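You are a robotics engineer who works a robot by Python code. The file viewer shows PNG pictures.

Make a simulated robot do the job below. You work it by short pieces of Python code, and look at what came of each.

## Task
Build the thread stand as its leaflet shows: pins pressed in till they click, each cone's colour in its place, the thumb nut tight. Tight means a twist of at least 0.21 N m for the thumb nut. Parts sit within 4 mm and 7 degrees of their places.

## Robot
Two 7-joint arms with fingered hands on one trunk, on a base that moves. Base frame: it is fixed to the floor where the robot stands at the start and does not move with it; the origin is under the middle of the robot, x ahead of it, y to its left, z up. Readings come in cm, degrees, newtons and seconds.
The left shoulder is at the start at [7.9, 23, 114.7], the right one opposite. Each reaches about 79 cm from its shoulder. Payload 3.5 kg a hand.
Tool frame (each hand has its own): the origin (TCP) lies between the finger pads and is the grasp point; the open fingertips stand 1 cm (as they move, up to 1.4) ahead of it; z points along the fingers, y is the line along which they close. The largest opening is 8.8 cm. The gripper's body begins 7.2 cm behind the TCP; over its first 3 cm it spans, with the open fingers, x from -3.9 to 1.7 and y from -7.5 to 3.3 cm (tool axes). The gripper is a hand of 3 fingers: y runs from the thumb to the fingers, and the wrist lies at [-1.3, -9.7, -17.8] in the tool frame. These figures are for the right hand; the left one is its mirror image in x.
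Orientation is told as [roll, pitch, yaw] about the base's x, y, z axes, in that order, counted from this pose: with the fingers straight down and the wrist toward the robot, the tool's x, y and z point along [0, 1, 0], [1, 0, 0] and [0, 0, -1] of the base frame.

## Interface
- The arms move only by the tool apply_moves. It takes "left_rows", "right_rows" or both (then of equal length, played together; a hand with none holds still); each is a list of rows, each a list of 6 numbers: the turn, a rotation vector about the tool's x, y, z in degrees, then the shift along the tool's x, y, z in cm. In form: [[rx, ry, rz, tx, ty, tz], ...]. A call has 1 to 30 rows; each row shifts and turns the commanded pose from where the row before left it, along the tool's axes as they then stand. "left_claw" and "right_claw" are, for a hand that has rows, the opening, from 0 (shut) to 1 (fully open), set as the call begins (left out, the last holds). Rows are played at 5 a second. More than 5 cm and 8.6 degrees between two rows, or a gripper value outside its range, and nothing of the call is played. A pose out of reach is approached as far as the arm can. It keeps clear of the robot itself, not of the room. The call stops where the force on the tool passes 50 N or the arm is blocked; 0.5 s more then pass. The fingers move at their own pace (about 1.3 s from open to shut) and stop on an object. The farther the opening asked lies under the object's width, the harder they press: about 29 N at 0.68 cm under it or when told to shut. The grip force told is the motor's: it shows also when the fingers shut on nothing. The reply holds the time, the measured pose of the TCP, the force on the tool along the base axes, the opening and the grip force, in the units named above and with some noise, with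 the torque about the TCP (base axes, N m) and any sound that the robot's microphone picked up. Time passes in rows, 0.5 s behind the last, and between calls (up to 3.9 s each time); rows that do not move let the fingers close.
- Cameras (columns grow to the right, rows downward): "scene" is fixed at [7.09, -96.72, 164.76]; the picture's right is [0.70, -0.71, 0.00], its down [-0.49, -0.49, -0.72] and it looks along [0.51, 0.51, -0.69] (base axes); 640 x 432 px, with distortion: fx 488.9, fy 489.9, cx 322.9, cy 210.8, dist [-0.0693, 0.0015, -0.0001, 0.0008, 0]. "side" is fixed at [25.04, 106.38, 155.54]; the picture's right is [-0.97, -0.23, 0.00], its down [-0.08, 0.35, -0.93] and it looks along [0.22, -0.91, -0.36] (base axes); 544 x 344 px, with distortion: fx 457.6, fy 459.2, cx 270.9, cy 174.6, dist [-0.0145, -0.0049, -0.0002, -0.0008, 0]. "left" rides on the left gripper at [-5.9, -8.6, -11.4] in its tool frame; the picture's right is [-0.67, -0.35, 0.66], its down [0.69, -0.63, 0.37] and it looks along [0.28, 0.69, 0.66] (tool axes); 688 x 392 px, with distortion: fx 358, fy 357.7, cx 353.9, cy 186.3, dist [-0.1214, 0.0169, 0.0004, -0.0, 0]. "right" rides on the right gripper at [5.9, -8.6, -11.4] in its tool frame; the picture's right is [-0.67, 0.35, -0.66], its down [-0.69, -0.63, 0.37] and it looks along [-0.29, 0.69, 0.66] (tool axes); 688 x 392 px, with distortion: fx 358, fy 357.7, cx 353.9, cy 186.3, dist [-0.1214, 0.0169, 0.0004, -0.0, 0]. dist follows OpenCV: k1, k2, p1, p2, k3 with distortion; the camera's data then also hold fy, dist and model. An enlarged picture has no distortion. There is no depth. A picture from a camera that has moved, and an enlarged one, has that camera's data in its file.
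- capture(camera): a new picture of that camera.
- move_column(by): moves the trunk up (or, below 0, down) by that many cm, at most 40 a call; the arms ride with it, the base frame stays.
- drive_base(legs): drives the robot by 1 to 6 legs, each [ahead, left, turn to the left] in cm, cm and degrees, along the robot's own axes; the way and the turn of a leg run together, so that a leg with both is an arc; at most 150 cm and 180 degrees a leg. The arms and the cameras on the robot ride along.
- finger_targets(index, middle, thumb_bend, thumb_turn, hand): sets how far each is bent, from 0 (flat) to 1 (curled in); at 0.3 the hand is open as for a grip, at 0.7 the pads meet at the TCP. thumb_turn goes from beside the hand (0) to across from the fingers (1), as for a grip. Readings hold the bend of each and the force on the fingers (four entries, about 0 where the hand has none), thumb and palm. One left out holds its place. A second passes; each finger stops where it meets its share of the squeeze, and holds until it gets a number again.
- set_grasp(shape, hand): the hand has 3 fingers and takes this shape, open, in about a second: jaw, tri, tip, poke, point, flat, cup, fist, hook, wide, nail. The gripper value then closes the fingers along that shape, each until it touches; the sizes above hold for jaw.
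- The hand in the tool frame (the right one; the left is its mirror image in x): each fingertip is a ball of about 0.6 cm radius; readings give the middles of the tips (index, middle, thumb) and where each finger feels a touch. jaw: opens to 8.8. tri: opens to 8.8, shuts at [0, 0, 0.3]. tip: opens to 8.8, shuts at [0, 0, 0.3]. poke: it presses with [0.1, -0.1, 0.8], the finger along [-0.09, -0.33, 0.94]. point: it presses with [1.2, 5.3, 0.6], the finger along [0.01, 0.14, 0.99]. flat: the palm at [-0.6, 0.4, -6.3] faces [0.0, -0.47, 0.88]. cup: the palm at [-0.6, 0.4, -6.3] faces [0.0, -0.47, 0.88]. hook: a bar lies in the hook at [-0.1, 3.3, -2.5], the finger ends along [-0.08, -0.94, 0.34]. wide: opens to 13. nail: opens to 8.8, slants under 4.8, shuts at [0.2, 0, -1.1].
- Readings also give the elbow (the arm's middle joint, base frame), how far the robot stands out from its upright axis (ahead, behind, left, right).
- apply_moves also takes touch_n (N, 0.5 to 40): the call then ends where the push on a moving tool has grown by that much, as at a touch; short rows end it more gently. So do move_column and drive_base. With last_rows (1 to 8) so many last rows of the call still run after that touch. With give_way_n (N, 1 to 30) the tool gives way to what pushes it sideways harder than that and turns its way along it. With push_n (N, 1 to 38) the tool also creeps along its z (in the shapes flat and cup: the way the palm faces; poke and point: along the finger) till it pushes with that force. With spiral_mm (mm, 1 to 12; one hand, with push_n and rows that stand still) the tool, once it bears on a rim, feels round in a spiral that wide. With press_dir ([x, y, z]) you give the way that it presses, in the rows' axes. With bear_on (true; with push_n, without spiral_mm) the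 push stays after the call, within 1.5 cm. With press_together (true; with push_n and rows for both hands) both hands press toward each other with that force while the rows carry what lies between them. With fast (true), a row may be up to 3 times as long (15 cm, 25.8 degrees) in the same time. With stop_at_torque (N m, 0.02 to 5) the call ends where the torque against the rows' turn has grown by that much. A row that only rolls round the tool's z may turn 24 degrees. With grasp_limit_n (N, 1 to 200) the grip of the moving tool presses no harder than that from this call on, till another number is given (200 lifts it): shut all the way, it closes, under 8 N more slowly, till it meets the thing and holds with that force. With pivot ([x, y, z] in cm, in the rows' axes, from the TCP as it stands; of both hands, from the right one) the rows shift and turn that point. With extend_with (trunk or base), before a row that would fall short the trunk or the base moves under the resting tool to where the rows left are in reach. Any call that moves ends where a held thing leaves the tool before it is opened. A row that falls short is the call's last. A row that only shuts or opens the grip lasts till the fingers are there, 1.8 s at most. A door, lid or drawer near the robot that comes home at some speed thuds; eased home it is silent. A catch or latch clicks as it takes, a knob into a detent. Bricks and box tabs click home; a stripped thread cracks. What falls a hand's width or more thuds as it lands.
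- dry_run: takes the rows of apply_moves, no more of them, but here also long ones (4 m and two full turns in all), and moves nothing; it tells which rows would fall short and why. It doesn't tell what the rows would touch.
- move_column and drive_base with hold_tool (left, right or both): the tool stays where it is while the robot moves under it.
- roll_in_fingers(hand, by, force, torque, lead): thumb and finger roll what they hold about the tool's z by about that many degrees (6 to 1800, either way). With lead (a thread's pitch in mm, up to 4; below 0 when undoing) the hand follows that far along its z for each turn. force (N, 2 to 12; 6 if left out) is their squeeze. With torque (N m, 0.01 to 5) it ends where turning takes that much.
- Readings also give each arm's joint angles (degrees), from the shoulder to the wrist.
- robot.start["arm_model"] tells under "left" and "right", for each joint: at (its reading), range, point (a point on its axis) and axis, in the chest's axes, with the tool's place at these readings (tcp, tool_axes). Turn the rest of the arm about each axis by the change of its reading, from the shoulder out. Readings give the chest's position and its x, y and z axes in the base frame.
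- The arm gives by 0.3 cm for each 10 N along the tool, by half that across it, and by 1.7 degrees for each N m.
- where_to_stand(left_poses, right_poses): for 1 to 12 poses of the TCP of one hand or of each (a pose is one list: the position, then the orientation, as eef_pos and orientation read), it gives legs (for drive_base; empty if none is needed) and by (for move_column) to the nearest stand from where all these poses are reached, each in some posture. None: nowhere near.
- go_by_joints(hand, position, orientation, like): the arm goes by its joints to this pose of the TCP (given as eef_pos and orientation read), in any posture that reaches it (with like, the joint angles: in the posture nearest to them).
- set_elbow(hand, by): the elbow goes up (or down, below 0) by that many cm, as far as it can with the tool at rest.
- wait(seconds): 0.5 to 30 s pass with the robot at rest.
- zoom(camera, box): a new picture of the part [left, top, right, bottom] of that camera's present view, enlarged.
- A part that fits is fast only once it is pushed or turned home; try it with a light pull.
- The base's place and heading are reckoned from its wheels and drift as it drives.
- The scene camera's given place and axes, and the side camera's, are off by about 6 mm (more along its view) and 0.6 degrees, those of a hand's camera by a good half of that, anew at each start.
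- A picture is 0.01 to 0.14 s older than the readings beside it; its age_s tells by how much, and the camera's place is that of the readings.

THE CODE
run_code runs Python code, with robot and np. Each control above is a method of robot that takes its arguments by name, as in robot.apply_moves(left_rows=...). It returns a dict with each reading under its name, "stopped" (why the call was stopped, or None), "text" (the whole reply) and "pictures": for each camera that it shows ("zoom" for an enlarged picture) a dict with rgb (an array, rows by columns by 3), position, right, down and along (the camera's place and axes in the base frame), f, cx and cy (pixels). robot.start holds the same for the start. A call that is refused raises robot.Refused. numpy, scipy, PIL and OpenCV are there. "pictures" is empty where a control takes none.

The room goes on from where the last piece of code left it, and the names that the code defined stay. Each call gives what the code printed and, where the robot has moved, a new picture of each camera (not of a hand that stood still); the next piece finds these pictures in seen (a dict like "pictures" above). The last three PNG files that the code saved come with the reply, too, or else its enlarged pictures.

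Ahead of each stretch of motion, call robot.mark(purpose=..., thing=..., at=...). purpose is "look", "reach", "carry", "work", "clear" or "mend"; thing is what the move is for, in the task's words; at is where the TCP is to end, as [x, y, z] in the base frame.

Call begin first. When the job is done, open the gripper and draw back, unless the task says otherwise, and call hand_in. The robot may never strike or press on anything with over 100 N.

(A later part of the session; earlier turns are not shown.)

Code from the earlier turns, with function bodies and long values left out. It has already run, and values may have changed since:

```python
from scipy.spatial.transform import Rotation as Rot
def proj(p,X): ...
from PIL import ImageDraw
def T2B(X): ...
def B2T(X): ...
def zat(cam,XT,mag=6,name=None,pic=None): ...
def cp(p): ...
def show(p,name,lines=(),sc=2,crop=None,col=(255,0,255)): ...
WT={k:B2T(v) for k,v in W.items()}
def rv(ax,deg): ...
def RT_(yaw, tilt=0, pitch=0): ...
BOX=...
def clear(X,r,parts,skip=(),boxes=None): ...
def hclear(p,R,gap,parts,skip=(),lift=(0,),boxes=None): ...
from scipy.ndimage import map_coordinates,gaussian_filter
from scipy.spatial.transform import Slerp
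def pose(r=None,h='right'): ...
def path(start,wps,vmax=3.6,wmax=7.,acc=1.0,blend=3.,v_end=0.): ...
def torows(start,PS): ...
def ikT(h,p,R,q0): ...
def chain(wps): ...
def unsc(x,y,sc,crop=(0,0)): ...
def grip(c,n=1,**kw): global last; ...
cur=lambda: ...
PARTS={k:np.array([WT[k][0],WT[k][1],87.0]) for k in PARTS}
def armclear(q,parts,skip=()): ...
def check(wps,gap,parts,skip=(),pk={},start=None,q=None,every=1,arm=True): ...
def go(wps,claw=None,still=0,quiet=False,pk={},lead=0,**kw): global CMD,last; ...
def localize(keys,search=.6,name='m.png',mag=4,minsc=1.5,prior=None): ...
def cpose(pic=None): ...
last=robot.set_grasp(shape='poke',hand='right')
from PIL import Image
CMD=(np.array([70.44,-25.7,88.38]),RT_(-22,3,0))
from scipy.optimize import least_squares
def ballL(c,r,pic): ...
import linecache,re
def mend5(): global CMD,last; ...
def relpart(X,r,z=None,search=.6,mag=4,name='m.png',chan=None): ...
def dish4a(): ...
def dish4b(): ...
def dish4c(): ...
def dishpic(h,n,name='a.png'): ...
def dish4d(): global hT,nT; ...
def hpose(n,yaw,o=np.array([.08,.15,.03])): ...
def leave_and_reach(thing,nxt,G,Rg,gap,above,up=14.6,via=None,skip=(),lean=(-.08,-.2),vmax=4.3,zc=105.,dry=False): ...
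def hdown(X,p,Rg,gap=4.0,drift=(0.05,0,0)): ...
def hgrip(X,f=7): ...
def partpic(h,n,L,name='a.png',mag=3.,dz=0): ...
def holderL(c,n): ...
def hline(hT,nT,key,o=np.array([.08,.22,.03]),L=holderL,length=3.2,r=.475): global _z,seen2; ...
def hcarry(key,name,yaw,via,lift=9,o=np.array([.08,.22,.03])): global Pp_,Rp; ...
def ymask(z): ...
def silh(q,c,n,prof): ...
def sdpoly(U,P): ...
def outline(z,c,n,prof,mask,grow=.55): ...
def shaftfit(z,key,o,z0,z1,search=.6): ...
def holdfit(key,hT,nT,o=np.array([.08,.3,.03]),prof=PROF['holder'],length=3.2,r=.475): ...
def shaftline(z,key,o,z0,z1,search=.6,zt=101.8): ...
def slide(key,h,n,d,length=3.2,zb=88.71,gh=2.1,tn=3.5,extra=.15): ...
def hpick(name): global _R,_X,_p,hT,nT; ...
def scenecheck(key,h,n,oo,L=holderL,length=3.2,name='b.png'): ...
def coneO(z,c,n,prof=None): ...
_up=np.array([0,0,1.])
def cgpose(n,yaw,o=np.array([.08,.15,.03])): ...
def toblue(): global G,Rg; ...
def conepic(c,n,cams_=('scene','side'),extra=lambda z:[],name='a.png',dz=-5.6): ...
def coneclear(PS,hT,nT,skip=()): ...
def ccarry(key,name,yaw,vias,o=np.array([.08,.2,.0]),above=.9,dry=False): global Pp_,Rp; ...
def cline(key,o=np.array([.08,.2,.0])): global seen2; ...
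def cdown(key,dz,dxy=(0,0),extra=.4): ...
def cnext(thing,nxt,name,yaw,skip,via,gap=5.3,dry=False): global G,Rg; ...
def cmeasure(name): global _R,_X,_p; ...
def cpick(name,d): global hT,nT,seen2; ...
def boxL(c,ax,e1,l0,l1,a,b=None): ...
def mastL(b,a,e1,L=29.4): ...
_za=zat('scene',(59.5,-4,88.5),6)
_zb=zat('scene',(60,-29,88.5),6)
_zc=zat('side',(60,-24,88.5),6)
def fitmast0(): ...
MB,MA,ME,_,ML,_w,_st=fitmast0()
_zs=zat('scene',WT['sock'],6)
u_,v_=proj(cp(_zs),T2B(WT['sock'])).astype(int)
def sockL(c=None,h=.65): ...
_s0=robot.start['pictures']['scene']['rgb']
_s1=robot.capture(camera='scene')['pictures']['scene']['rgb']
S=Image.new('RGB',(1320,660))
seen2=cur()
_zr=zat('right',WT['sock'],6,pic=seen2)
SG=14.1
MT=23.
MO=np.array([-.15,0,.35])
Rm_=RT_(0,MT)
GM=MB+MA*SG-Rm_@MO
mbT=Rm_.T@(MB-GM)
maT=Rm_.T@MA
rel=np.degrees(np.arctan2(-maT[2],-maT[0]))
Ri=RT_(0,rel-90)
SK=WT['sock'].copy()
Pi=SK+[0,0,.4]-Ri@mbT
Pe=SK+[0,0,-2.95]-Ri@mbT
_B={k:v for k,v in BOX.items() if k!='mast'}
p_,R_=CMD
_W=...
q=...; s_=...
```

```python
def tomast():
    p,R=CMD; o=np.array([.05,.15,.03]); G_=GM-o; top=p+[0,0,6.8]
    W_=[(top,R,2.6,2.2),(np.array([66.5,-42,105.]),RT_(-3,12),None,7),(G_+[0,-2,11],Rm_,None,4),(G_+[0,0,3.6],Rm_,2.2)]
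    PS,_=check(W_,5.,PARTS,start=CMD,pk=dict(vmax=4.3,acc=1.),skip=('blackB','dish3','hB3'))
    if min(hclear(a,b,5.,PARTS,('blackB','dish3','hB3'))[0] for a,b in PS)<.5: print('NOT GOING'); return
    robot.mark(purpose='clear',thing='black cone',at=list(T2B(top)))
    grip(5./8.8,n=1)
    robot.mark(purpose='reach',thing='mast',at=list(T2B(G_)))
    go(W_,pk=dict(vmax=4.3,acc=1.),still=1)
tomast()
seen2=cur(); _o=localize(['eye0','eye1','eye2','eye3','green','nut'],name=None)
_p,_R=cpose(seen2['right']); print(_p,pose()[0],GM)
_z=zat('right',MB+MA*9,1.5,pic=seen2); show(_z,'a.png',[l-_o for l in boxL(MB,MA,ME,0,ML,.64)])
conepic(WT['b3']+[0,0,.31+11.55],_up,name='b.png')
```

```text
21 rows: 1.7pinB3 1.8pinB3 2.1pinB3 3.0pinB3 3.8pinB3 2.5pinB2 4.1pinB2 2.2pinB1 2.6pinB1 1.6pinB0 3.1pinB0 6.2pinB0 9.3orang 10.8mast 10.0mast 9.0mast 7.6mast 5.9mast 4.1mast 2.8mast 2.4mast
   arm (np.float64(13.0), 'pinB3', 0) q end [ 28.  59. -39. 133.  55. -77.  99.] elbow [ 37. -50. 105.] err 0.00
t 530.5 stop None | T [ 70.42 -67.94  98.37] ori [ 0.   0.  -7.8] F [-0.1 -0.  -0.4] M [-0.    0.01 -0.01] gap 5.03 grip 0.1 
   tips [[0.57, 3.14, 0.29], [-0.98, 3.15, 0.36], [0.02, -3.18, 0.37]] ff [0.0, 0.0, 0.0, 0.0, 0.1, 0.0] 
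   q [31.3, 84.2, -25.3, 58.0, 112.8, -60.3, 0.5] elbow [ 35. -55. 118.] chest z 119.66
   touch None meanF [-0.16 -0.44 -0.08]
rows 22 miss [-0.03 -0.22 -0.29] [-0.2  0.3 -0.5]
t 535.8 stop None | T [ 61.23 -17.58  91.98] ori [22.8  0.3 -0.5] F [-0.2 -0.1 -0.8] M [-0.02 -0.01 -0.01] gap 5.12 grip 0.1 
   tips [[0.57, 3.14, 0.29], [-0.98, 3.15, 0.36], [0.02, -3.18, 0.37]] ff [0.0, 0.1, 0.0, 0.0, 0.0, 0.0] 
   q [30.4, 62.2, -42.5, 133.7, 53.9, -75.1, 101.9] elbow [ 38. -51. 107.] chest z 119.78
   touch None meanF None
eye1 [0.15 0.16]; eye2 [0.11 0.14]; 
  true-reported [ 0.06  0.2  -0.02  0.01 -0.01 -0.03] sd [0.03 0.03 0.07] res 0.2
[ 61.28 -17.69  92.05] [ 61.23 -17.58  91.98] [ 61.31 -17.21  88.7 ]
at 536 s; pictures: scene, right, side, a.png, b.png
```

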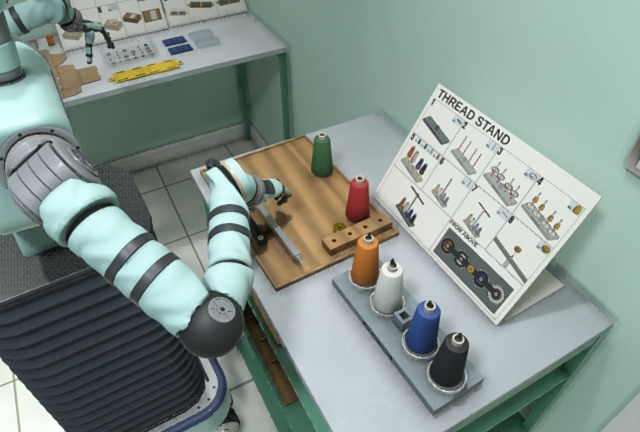

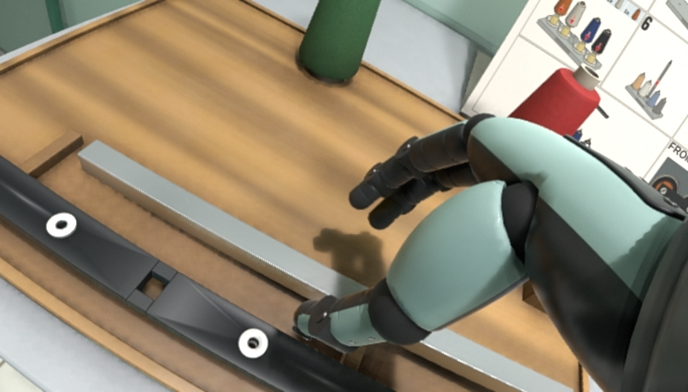

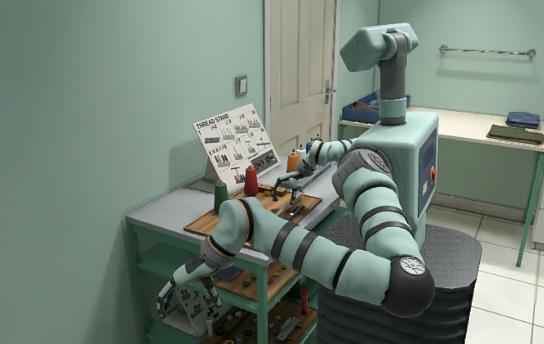

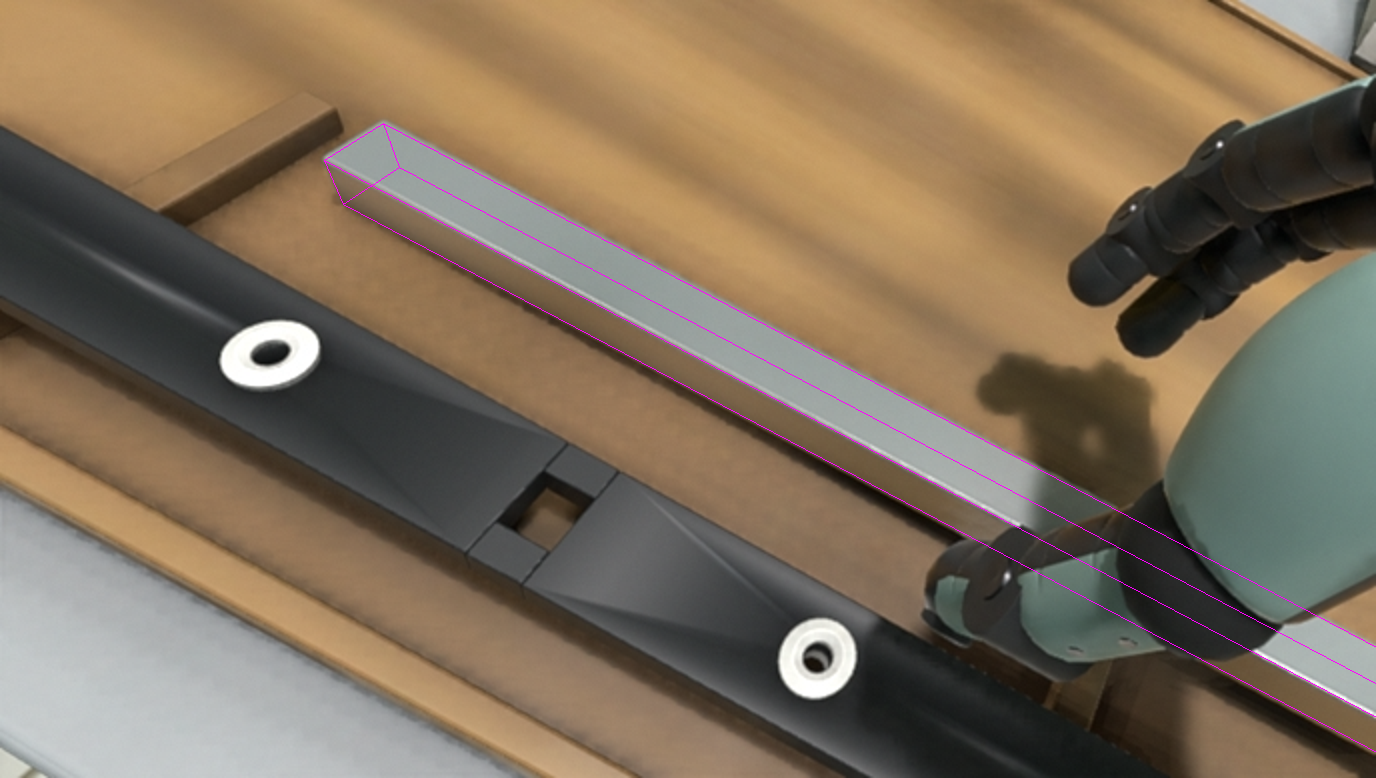

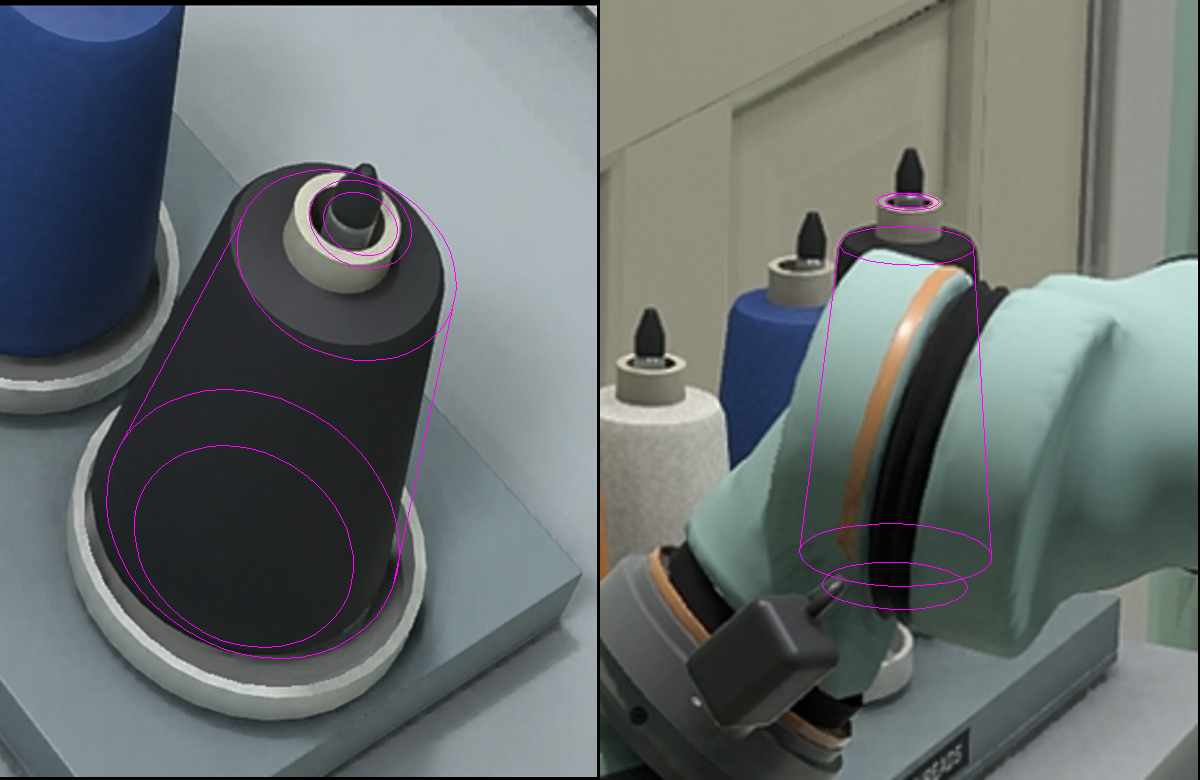

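```python
go([(CMD[0]+[.08,.28,-1.2],Rm_,.5,.3),(CMD[0]+[.08,.28,-3.3],Rm_,.8)],claw=2.35/8.8,touch_n=2.5,pk=dict(acc=.6))
seen2=cur(); _o=localize(['eye0','eye1','eye2','eye3','green','nut'],name=None,prior=_o)
_p,_R=cpose(seen2['right']); print(_p+_o,pose()[0],GM)
def across(p,R):
    up_=np.cross(ME,MA); up_*=np.sign(up_[2])
    for nm,t in zip('IMT',last['right_fingertips']):
        X=p+R@np.array(t)-MB; print(nm,'along %.2f across %.2f side %.2f'%(X@MA,X@up_,X@ME))
across(_p+_o,_R)
_z=zat('right',MB+MA*9,1.5,pic=seen2); show(_z,'a.png',[l-_o for l in boxL(MB,MA,ME,0,ML,.65)]+[ballL(_p+_R@np.array(t),.6,_z) for t in last['right_fingertips']])
_z=zat('side',GM,6,pic=seen2); show(_z,'b.png',boxL(MB,MA,ME,0,ML,.65)+[ballL(_p+_o+_R@np.array(t),.6,_z) for t in last['right_fingertips']])
```

```text
rows 6 miss [ 0.25  0.17 -0.21] [-0.1 -0.1 -0.1]
t 537.5 stop None | T [ 61.58 -16.97  88.69] ori [22.9 -0.1 -0.1] F [ 0.1 -0.2  0.9] M [ 0.02 -0.    0.02] gap 2.24 grip 0.0 
   tips [[0.52, 1.75, 0.33], [-0.99, 1.66, 0.27], [0.03, -1.95, 0.29]] ff [0.1, 0.1, 0.0, 0.0, 0.0, 0.0] 
   q [27.6, 58.3, -44.7, 129.6, 47.2, -71.2, 98.9] elbow [ 37. -50. 105.] chest z 119.78
   touch None meanF None
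eye1 [0.09 0.03]; eye2 [0.02 0.01]; 
  true-reported [ 0.02  0.09 -0.09 -0.   -0.01 -0.04] sd [0.03 0.03 0.06] res 0.3
[ 61.66 -16.9   88.68] [ 61.58 -16.97  88.69] [ 61.31 -17.21  88.7 ]
I along 13.20 across 0.31 side 2.10
M along 14.58 across -0.29 side 2.01
T along 13.65 across 0.12 side -1.60
at 538 s; pictures: scene, right, side, a.png, b.png
```

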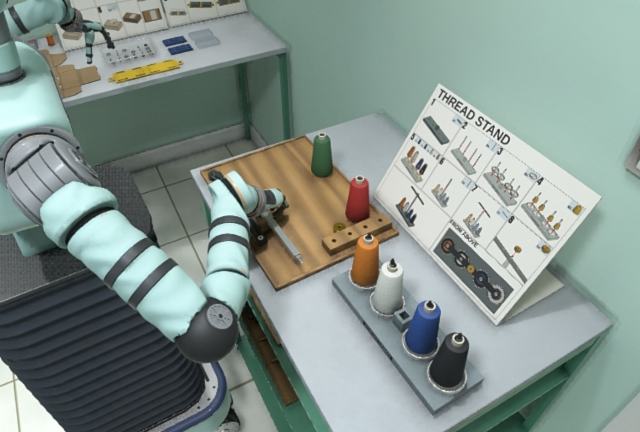

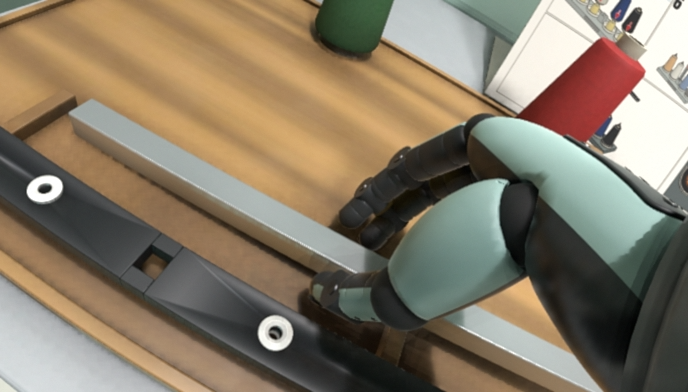

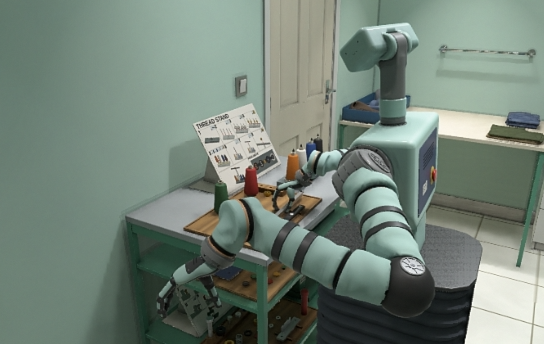

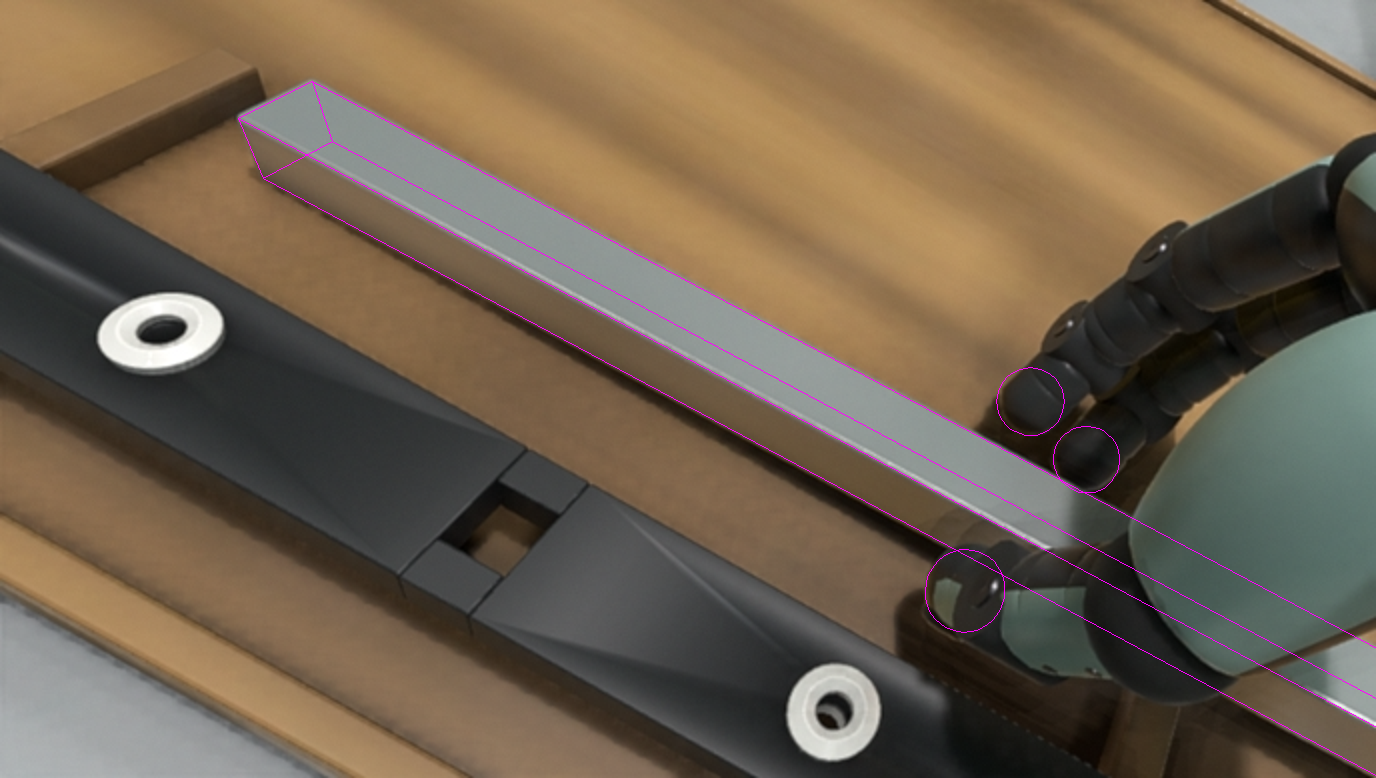

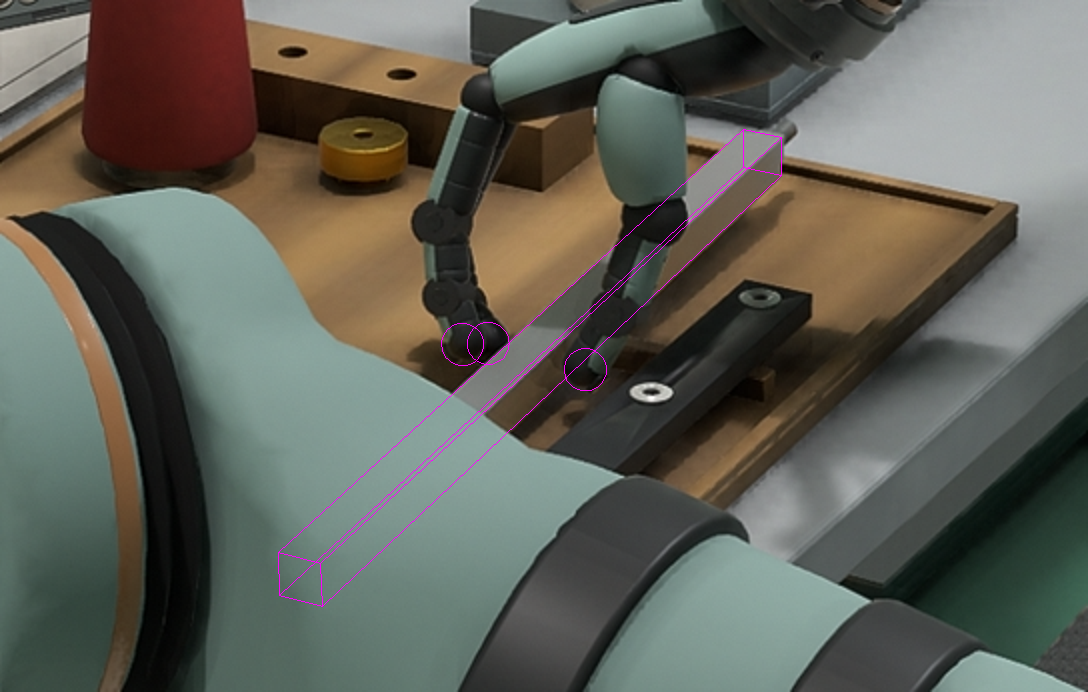

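```python
go([(CMD[0]+[-.28,-.5,.05],Rm_,.5)],quiet=True)
grip(0,n=3,grasp_limit_n=18)
seen2=cur(); _o=localize(['eye0','eye1','eye2','eye3','green','nut'],name=None,prior=_o)
_p,_R=cpose(seen2['right']); across(_p+_o,_R)
_z=zat('right',MB+MA*9,1.5,pic=seen2); show(_z,'a.png',[l-_o for l in boxL(MB,MA,ME,0,ML,.65)]+[ballL(_p+_R@np.array(t),.6,_z) for t in last['right_fingertips']])
_z=zat('scene',MB+MA*23,5,pic=seen2); show(_z,'b.png',boxL(MB,MA,ME,0,ML,.65))
```

```text
rows 2 miss [-0.   -0.1  -0.12] [-0.1 -0.2 -0.1]
t 539.6 stop None | T [ 61.14 -17.68  88.76] ori [22.8 -0.2 -0.1] F [0.1 0.1 0.1] M [-0.04 -0.01 -0.01] gap 0.91 grip 18.5 
   tips [[0.56, 1.0, 0.32], [-0.84, 0.98, 0.28], [0.04, -1.11, 0.21]] ff [10.6, 5.9, 0.0, 0.0, 16.6, 0.0] 
   q [26.7, 59.7, -44.2, 130.4, 47.1, -70.4, 98.7] elbow [ 37. -50. 105.] chest z 119.78
   touch [[0.58, 0.73, 0.23], [-0.91, 0.65, 0.33], [0.02, -0.69, 0.2]] meanF [ 0.26 -0.28  0.07]
eye1 [0.15 0.13]; eye2 [0.08 0.11]; 
  true-reported [ 0.06  0.19 -0.05  0.02  0.   -0.04] sd [0.03 0.03 0.06] res 0.1
I along 13.77 across 0.38 side 1.01
M along 15.05 across -0.18 side 0.99
T along 14.28 across 0.25 side -1.10
at 540 s; pictures: scene, right, side, a.png, b.png
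```

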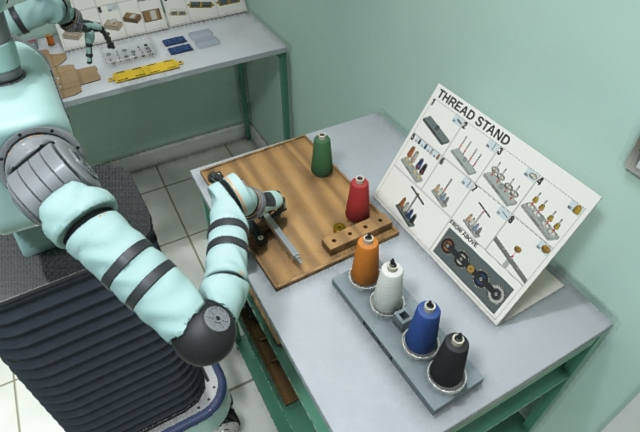

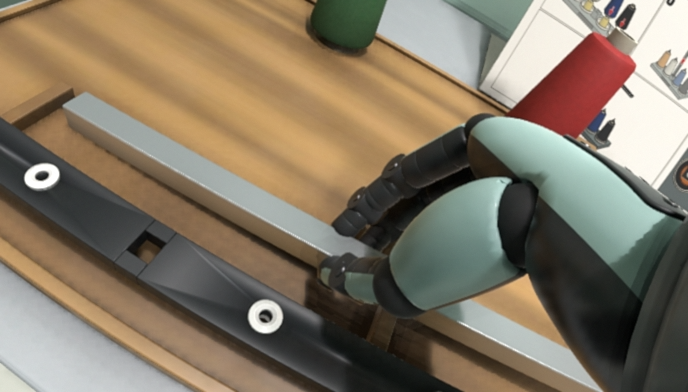

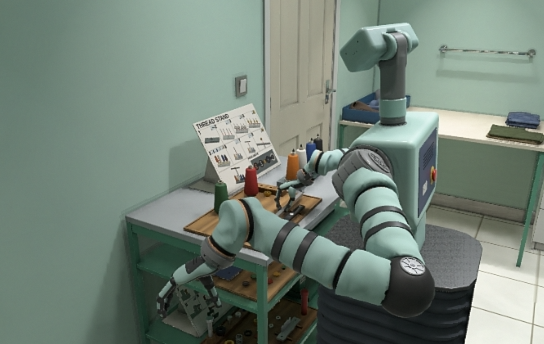

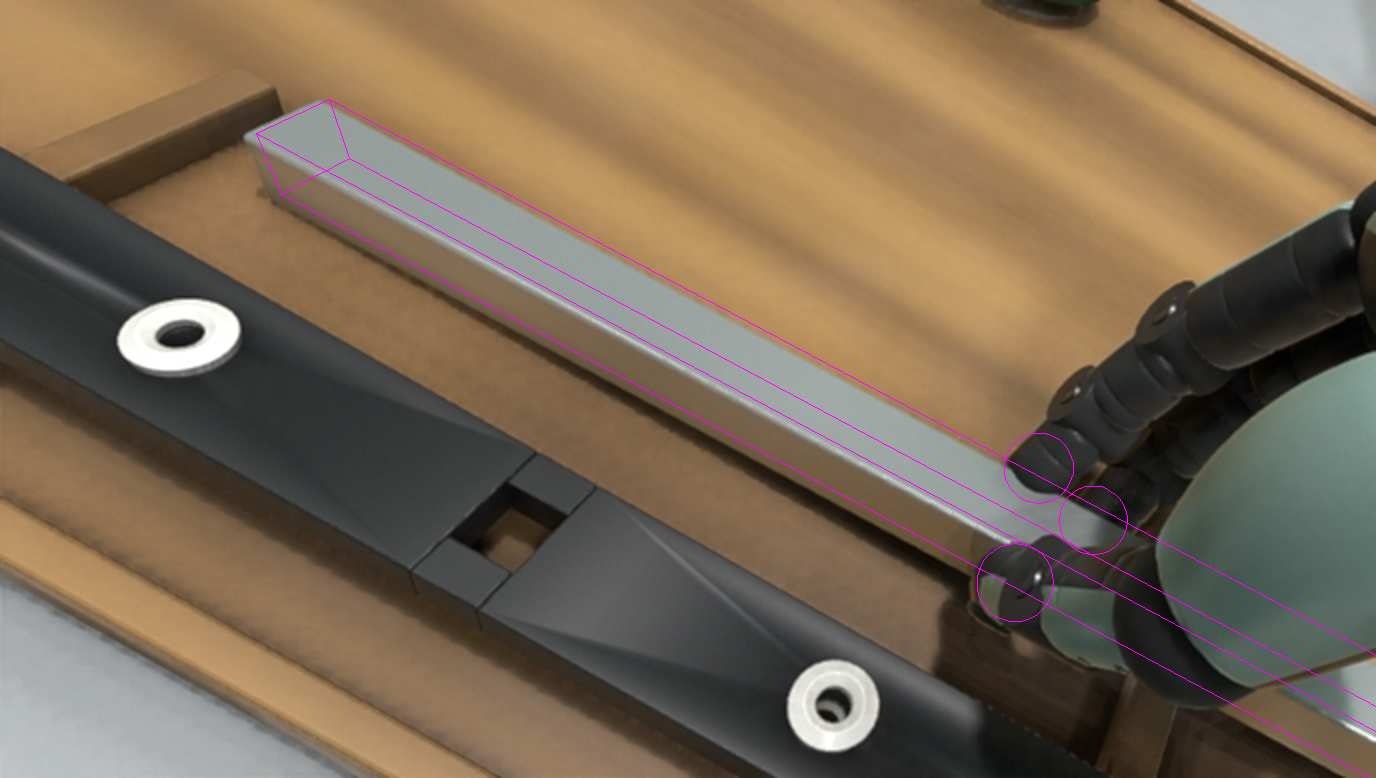

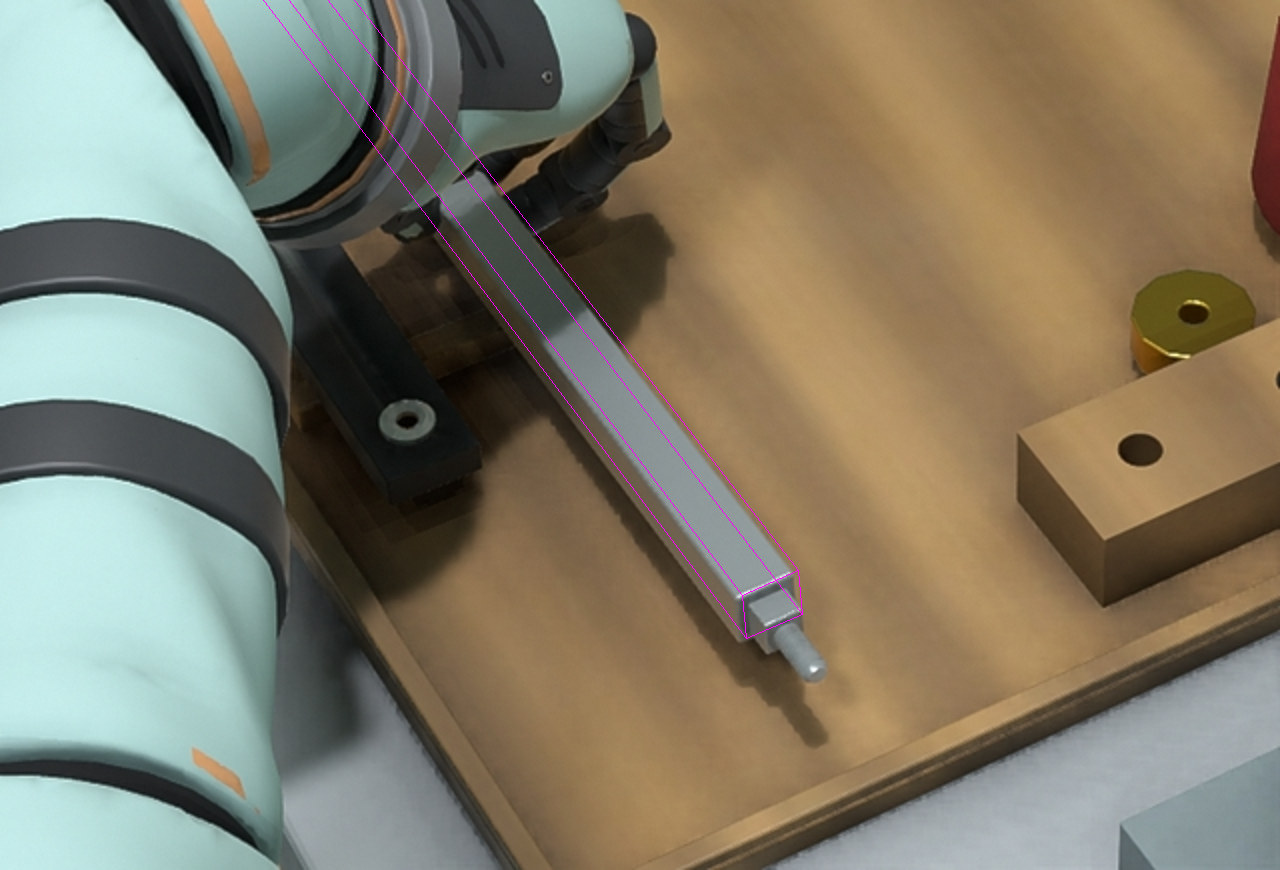

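```python
_pt=_p+_o; mbT=_R.T@(MB+[-.14,0.05,0]-_pt); maT=_R.T@np.array([0.002,-1,0.0495]); maT/=np.linalg.norm(maT); meT=_R.T@ME; meT-=maT*(meT@maT); meT/=np.linalg.norm(meT); print(mbT,maT,meT)
def mastpic(name='a.png',mag=1.5,s=5):
    p,R=cpose(seen2['right']); b=p+R@mbT; z=zat('right',b+R@maT*s,mag,pic=seen2); show(z,name,boxL(b,R@maT,R@meT,0,ML,.65)); return z
robot.mark(purpose='carry',thing='mast',at=list(T2B(Pe)))
go([(CMD[0]+[0,0,5],Rm_,1.6)],pk=dict(acc=.7))
seen2=cur(); _z=mastpic()
```

```text
[12.86 -0.17  6.63] [-0.9   0.   -0.43] [0. 1. 0.]
rows 5 miss [ 0.02 -0.07  0.09] [-0.1 -0.1 -0.2]
t 541.0 stop None | T [ 61.13 -17.69  93.96] ori [22.9 -0.1 -0.2] F [ 0.7 -0.8 -1.1] M [-0.02  0.03 -0.01] gap 0.88 grip 18.4 
   tips [[0.56, 1.0, 0.32], [-0.94, 1.19, 0.36], [0.04, -1.11, 0.21]] ff [11.0, 6.0, 0.0, 0.0, 17.0, 0.1] 
   q [31.8, 63.7, -40.8, 135.6, 57.3, -76.7, 102.6] elbow [ 38. -51. 108.] chest z 119.78
   touch [[0.62, 0.76, 0.32], [-0.95, 0.68, 0.32], [-0.03, -0.71, 0.23]] meanF None
at 541 s; pictures: scene, right, side, a.png
```

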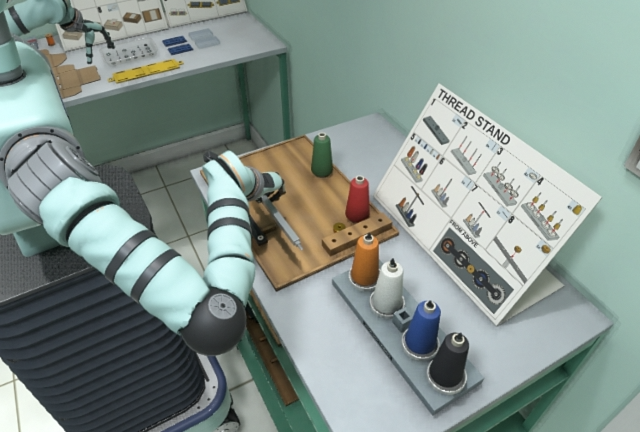

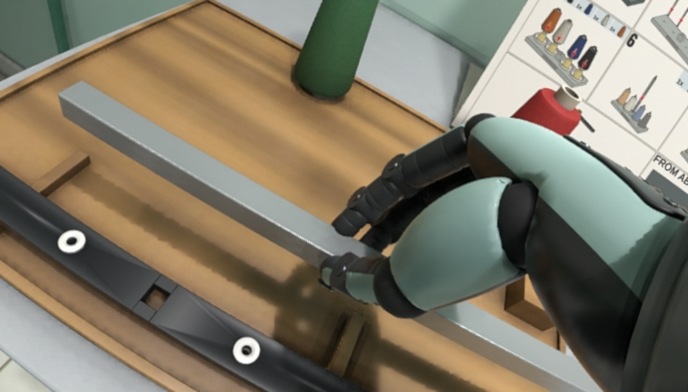

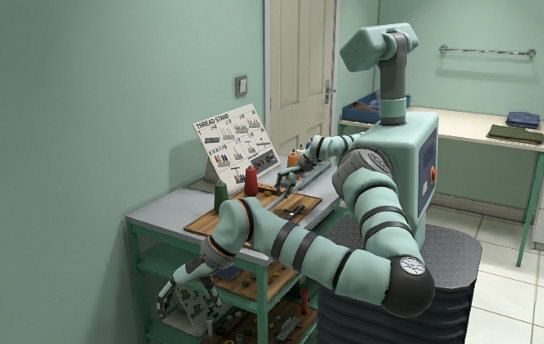

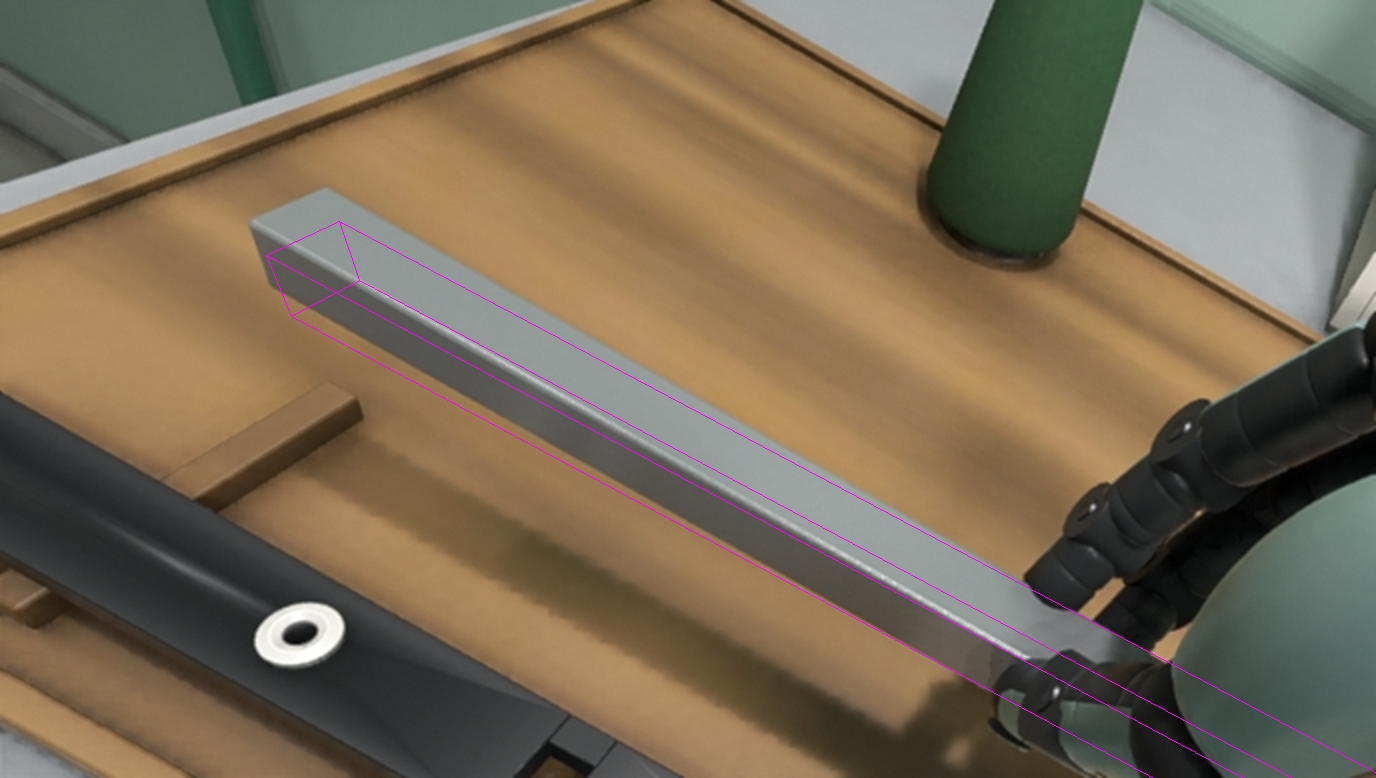

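```python
MW=.65
def medges(b,a,e1,cam,s0,s1,bottom=True,top=False,n=26):
    """visible long edges (and end edges) of the mast from camera place cam: list of (along, s, t, direction kind)"""
    e2=np.cross(a,e1); out=[]; cs=[(1,1),(1,-1),(-1,-1),(-1,1)]
    vis={(k,sg):((cam-(b+a*(s0+s1)/2+(e1,e2)[k]*sg*MW))@(e1,e2)[k])*sg>0 for k in (0,1) for sg in (1,-1)}
    for s,t in cs:
        if vis[0,s] or vis[1,t]: out+=[(l,s,t,0,vis[0,s] and vis[1,t]) for l in np.linspace(s0,s1,n)]
    for flag,l in ((bottom,0.),(top,ML)):
        if flag:
            for sg in (1,-1):
                if vis[0,sg]: out+=[(l,sg,t,2,False) for t in np.linspace(-.7,.7,7)]
                if vis[1,sg]: out+=[(l,s,sg,1,False) for s in np.linspace(-.7,.7,7)]
    return np.array(out,float)
def mpts(E,b,a,e1):
    e2=np.cross(a,e1); return b+E[:,:1]*a+MW*(E[:,1:2]*e1+E[:,2:3]*e2),np.array([a,e1,e2])[E[:,3].astype(int)]
def edgesearch(z,X,D,rad):
    q=cp(z)
    if '_g' not in z: z['_g']=gaussian_filter(np.sqrt(np.asarray(z['rgb']).astype(float)+6),(1.,1.,0))
    g=z['_g']; U=proj(q,T2B(X)); T_=proj(q,T2B(X+D*.1))-U; T_/=np.linalg.norm(T_,axis=1)[:,None]; N=np.c_[-T_[:,1],T_[:,0]]
    sc=q['f']/((T2B(X)-q['position'])@q['along']); ts=np.linspace(-1,1,61); off_=ts[None]*(rad*sc)[:,None]
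    def smp(o):
        P=U[:,None]+N[:,None]*o[...,None]
        return sum(np.stack([map_coordinates(g[...,c],[P[...,1]+T_[:,1:2]*k,P[...,0]+T_[:,0:1]*k],order=1,mode='nearest') for c in range(3)],-1) for k in (-2,0,2))/3
    Gd=np.linalg.norm(smp(off_+1)-smp(off_-1),axis=2)*(1-.35*ts**2); i=Gd.argmax(1); r=np.arange(len(X))
    ok=(Gd[r,i]>.22)&(i>0)&(i<60)&(U[:,0]>2)&(U[:,1]>2)&(U[:,0]<g.shape[1]-3)&(U[:,1]<g.shape[0]-3)
    return U+N*off_[r,i][:,None],N,sc,ok
def mfit(V,b,a,e1,pri,rads=(.5,.3,.15,.08),o0=np.array([.06,.18,0]),osd=(.12,.15,.12),show_=True,name='a.png'):
    """V: (zoom,s0,s1,bottom,top[,mask fn]); pose in the hand camera's frame; fixed cameras see it shifted by o. pri(b,a,e1)->prior residuals"""
    x=np.zeros(9); piv=b+a*14.3
    def un(x):
        Rx=Rot.from_rotvec(x[3:6]).as_matrix(); return piv+x[:3]+Rx@(b-piv),Rx@a,Rx@e1,o0+x[6:9]
    for rad in rads:
        bb,aa,ee,oo=un(x); M=[]
        for v in V:
            z=v[0]; sh=0 if z['cam']=='right' else 1; E=medges(bb+oo*sh,aa,ee,B2T(cp(z)['position']),*v[1:5]); X,D=mpts(E,bb+oo*sh,aa,ee); P,N,sc,ok=edgesearch(z,X,D,rad)
            if len(v)>5: ok&=v[5](X,P)
            M.append((z,cp(z),sh,E[ok],P[ok],N[ok],sc[ok],np.where(E[ok,4]>0,.35,1.)))
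        def f(x):
            bb,aa,ee,oo=un(x); e=[]
            for z,q,sh,E,P,N,sc,w in M:
                if len(E): e.append(((proj(q,T2B(mpts(E,bb+oo*sh,aa,ee)[0]))-P)*N).sum(1)/sc/(.02 if sh==0 else .04)*w)
            return np.concatenate(e+[pri(bb,aa,ee),x[6:9]/np.array(osd)])
        s=least_squares(f,x,loss='cauchy',f_scale=1.5+rad*8,x_scale=[.1]*3+[.01]*3+[.1]*3); x=s.x
    bb,aa,ee,oo=un(x); print('mast fit: points',[len(m[3]) for m in M],'median res %.2f'%np.median(np.abs(s.fun)),'o',oo)
    if show_:
        ims=[]
        for z,q,sh,E,P,N,sc,w in M:
            U=np.vstack([P,proj(q,T2B(np.array([bb+oo*sh+aa*l for l in (E[:,0].min(),E[:,0].max())])))]); lo=U.min(0)-40; hi=U.max(0)+40; k=min(1400/len(M)/(hi-lo)[0],800/(hi-lo)[1]); cr=tuple(int(t) for t in (*lo,*hi))
            im=show(z,None,boxL(bb+oo*sh,aa,ee,0,ML,MW),sc=k,crop=cr); dr=ImageDraw.Draw(im)
            for t in (P-cr[:2]+.5)*k-.5: dr.ellipse([t[0]-1.5,t[1]-1.5,t[0]+1.5,t[1]+1.5],fill=(0,255,0))
            ims.append(im)
        S=Image.new('RGB',(sum(i.width for i in ims),max(i.height for i in ims))); u=0
        for i in ims: S.paste(i,(u,0)); u+=i.width
        S.save(name)
    return bb,aa,ee,oo
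def mast_inhand(extra=(),rads=(.8,.5,.3,.15,.08),mask=None,zh=None):
    global mbT,maT,meT
    p,R=cpose(seen2['right']); b,a,e=p+R@mbT,R@maT,R@meT; g0=b+a*14.3
    zh=zh or zat('right',b+a*6,1.7,pic=seen2)
    pri=lambda bb,aa,ee:np.r_[(bb+aa*14.3-g0)/.1,(ee@np.cross(a,e))/.05]
    b,a,e,o=mfit([(zh,.3,11.5,True,False)+((mask,) if mask else ())]+list(extra),b,a,e,pri,rads)
    mbT,maT,meT=R.T@(b-p),R.T@a,R.T@e; print('in tool',mbT,maT.round(3).tolist(),meT.round(3).tolist(),'rel %.1f'%np.degrees(np.arctan2(-maT[2],-maT[0]))); return b,a,e,o
_p,_R=cpose(seen2['right']); _g=mbT+maT*14.3; _Rx=rv([0,1,0],2.6) if False else Rot.from_rotvec([0,np.radians(2.6),0]).as_matrix(); maT=_Rx@maT; mbT=_g-maT*14.3
_zs=zat('scene',_p+_R@(mbT+maT*24),5); _zd=zat('side',_p+_R@(mbT+maT*15),5)
_b,_a,_e,_o=mast_inhand([(_zs,18,28.7,False,False),(_zd,18,28.7,False,False)])
```

```text
mast fit: points [89, 74, 55] median res 0.54 o [-1.84  0.18  2.26]
in tool [14.89  1.89  9.46] [-0.933, 0.03, -0.359] [0.199, 0.874, -0.444] rel 21.1
at 541 s; pictures: a.png
```

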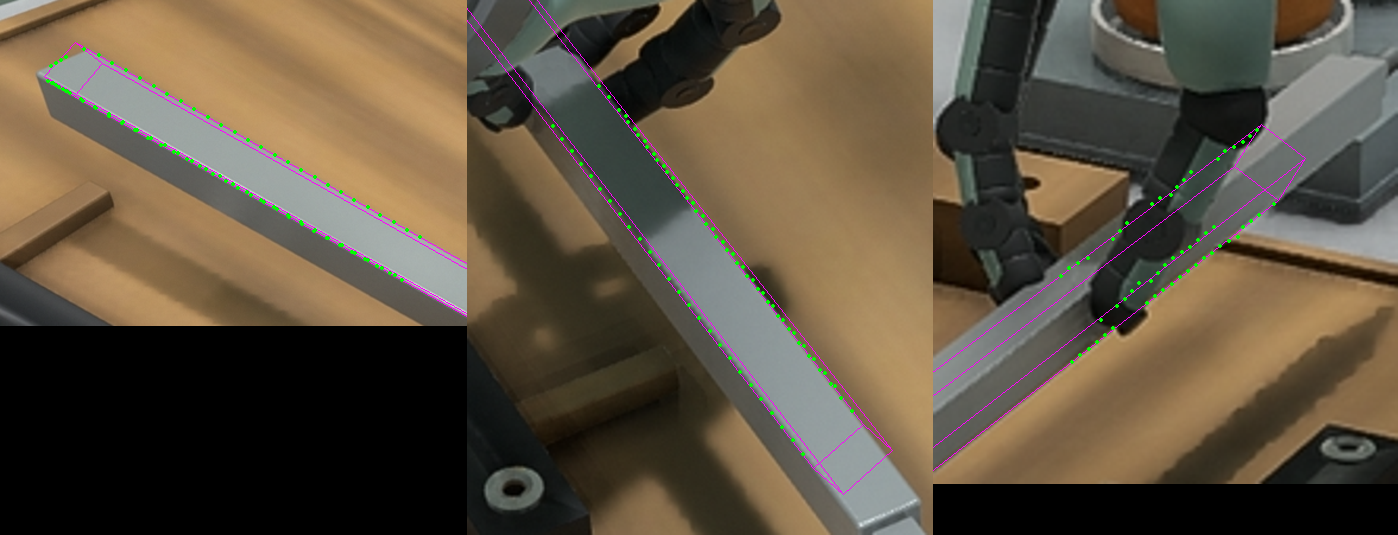

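```python
_s=''.join(linecache.getlines(mfit.__code__.co_filename)); _s=_s[_s.index('def mfit'):_s.index('def mast_inhand')]
_s=_s.replace("return np.concatenate(e+[pri","e=np.concatenate(e); cs_=1.5+rad*8; e=np.sign(e)*cs_*np.sqrt(np.log1p((e/cs_)**2))*.5\n            return np.concatenate([e]+[pri").replace("loss='cauchy',f_scale=1.5+rad*8,","")
exec(_s)
def mpick(z,pts,sc=2):
    """pts: (along,s,t,(u,v)) corners, or (None,s,t,(u,v)) points on a long edge; the mast turns about the grip"""
    global mbT,maT,meT
    p,R=cpose(seen2['right']); b,a,e=p+R@mbT,R@maT,R@meT; g0=b+a*14.3; q=cp(z)
    def un(x): Rx=Rot.from_rotvec(x[3:]).as_matrix(); return g0+x[:3]+Rx@(b-g0),Rx@a,Rx@e
    def f(x):
        bb,aa,ee=un(x); e2=np.cross(aa,ee); r=[]
        for l,s,t,uv in pts:
            c=bb+MW*(s*ee+t*e2); uv=unsc(*uv,sc)
            if l is None: A_,B_=proj(q,T2B(np.array([c,c+aa*10]))); d=(B_-A_)/np.linalg.norm(B_-A_); r.append(d[0]*(uv-A_)[1]-d[1]*(uv-A_)[0])
            else: r+=list(proj(q,T2B(c+aa*l))-uv)
        return np.r_[r,x[:3]/.1,(x[3:]@a)/.04,x[3:]/.1]
    s=least_squares(f,np.zeros(6)); bb,aa,ee=un(s.x); mbT,maT,meT=R.T@(bb-p),R.T@aa,R.T@ee; print('picked fit',np.abs(s.fun).max().round(1),mbT,maT,meT)
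mbT=np.array([12.86,-.17,6.63]); maT=np.array([-.9,0,-.433]); maT/=np.linalg.norm(maT); meT=np.array([0,1.,0])
print(_R@np.cross(maT,meT))
mpick(_z,[(0,-1,1,(249,222)),(0,1,1,(329,186)),(0,-1,-1,(272,290)),(None,1,1,(1028,567)),(None,-1,1,(1030,659)),(None,-1,-1,(960,671))])
_b,_a,_e,_o=mast_inhand([(_zs,18,28.7,False,False),(_zd,22,28.7,False,False)],rads=(.2,.12,.08))
```

```text
[-0.    0.05  1.  ]
picked fit 4.8 [13.1  -0.29  5.88] [-0.92  0.01 -0.4 ] [0.01 1.   0.01]
mast fit: points [92, 78, 74] median res 0.17 o [ 0.14  0.18 -0.03]
in tool [13.06 -0.4   5.67] [-0.925, 0.014, -0.379] [0.0, 0.999, 0.035] rel 22.3
at 541 s; pictures: a.png
```

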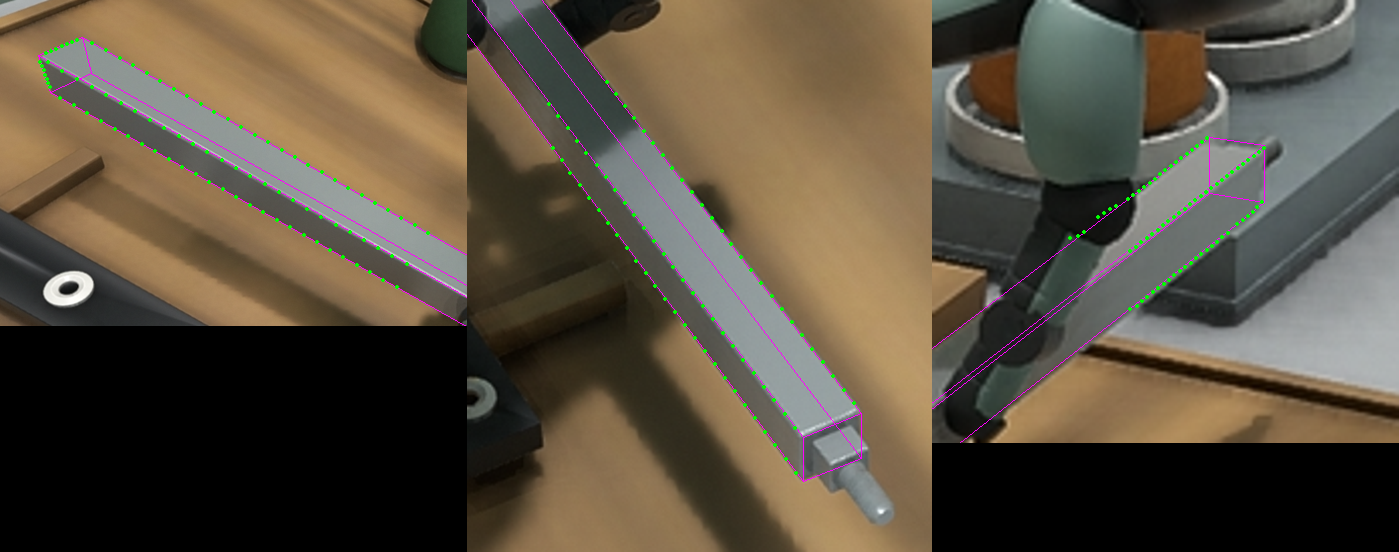

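```python
def Rupright(aT,eT):
    Mt=np.c_[eT,np.cross(aT,eT),aT]; return np.eye(3)@Mt.T
def mastclear(PS,skip=()):
    out=[]
    for p_,R_ in PS:
        X=p_+R_@mbT+np.linspace(0,31,32)[:,None]*(R_@maT); out.append(clear(X,.92,PARTS,('mast','strip')+tuple(skip)))
    print('  mast:',' '.join('%.1f%s'%(c[0],c[1][:5]) for c in out)); return min(c[0] for c in out)
def mastcarry():
    global Ri
    p,R=CMD; Ri=Rupright(maT,meT); sl=Slerp([0,1],Rot.from_matrix([R,Ri])); P=np.array([64.6,-55.83,93.6])-Ri@mbT-[.1,.2,0]
    W_=[(p+[0,-2.5,7],sl(.13).as_matrix(),None,4),(np.array([62.,-36,106.8]),sl(.62).as_matrix(),None,8),(P+[-1.2,3.5,.3],sl(.98).as_matrix(),None,2.5),(P,Ri)]
    pk=dict(vmax=3.,wmax=5.5,acc=.5); PS,_=check(W_,1.,PARTS,start=CMD,pk=pk,skip=('mast',)); c=mastclear(PS); chain([w[:2] for w in W_])
    if c<1.2: print('NOT GOING'); return
    go(W_,pk=pk,still=1)
mastcarry()
seen2=cur(); _z=mastpic()
```

```text
23 rows: 5.0bar 5.9bar 7.3bar 9.1bar 10.8bar 12.0bar 12.8bar 13.6bar 14.4orang 13.2orang 12.1orang 10.9pinB0 9.6pinB0 8.5pinB0 7.5pinB0 6.7pinB0 6.8pinB0 7.0pinB1 6.5pinB1 6.3pinB1 6.1pinB1 6.0pinB1 6.0pinB1
   arm (np.float64(16.4), 'pinB0', 22) q end [  44.  100.  -53.  126.   48. -101.   64.] elbow [ 32. -55. 125.] err 0.00
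  mast: 4.9bar 5.4bar 6.2bar 7.2bar 7.9bar 7.9bar 7.5bar 7.0bar 6.7bar 6.4bar 6.2bar 6.0bar 6.8bar 7.0block 6.7plate 5.0plate 4.2orang 4.7plate 3.7white 3.7white 3.9white 4.2socke 4.0socke
every row is in reach
rows 24 miss [-0.06 -0.01 -0.16] [ 0.1 -0.2  0.1]
Traceback (most recent call last):
  File "code260", line 16, in <module>
    mastcarry()
    ~~~~~~~~~^^
  File "code260", line 15, in mastcarry
    go(W_,pk=pk,still=1)
    ~~^^^^^^^^^^^^^^^^^^
  File "code70", line 12, in go
    if not quiet: brief(last)
                  ~~~~~^^^^^^
  File "code34", line 4, in brief
    _b(r,h); print('   touch',r.get(h+'_touch'),'meanF',None if r.get(h+'_mean force') is None else B2T(r[h+'_mean force']))
    ~~^^^^^
TypeError: 'numpy.ndarray' object is not callable
at 547 s; pictures: scene, right, side
```

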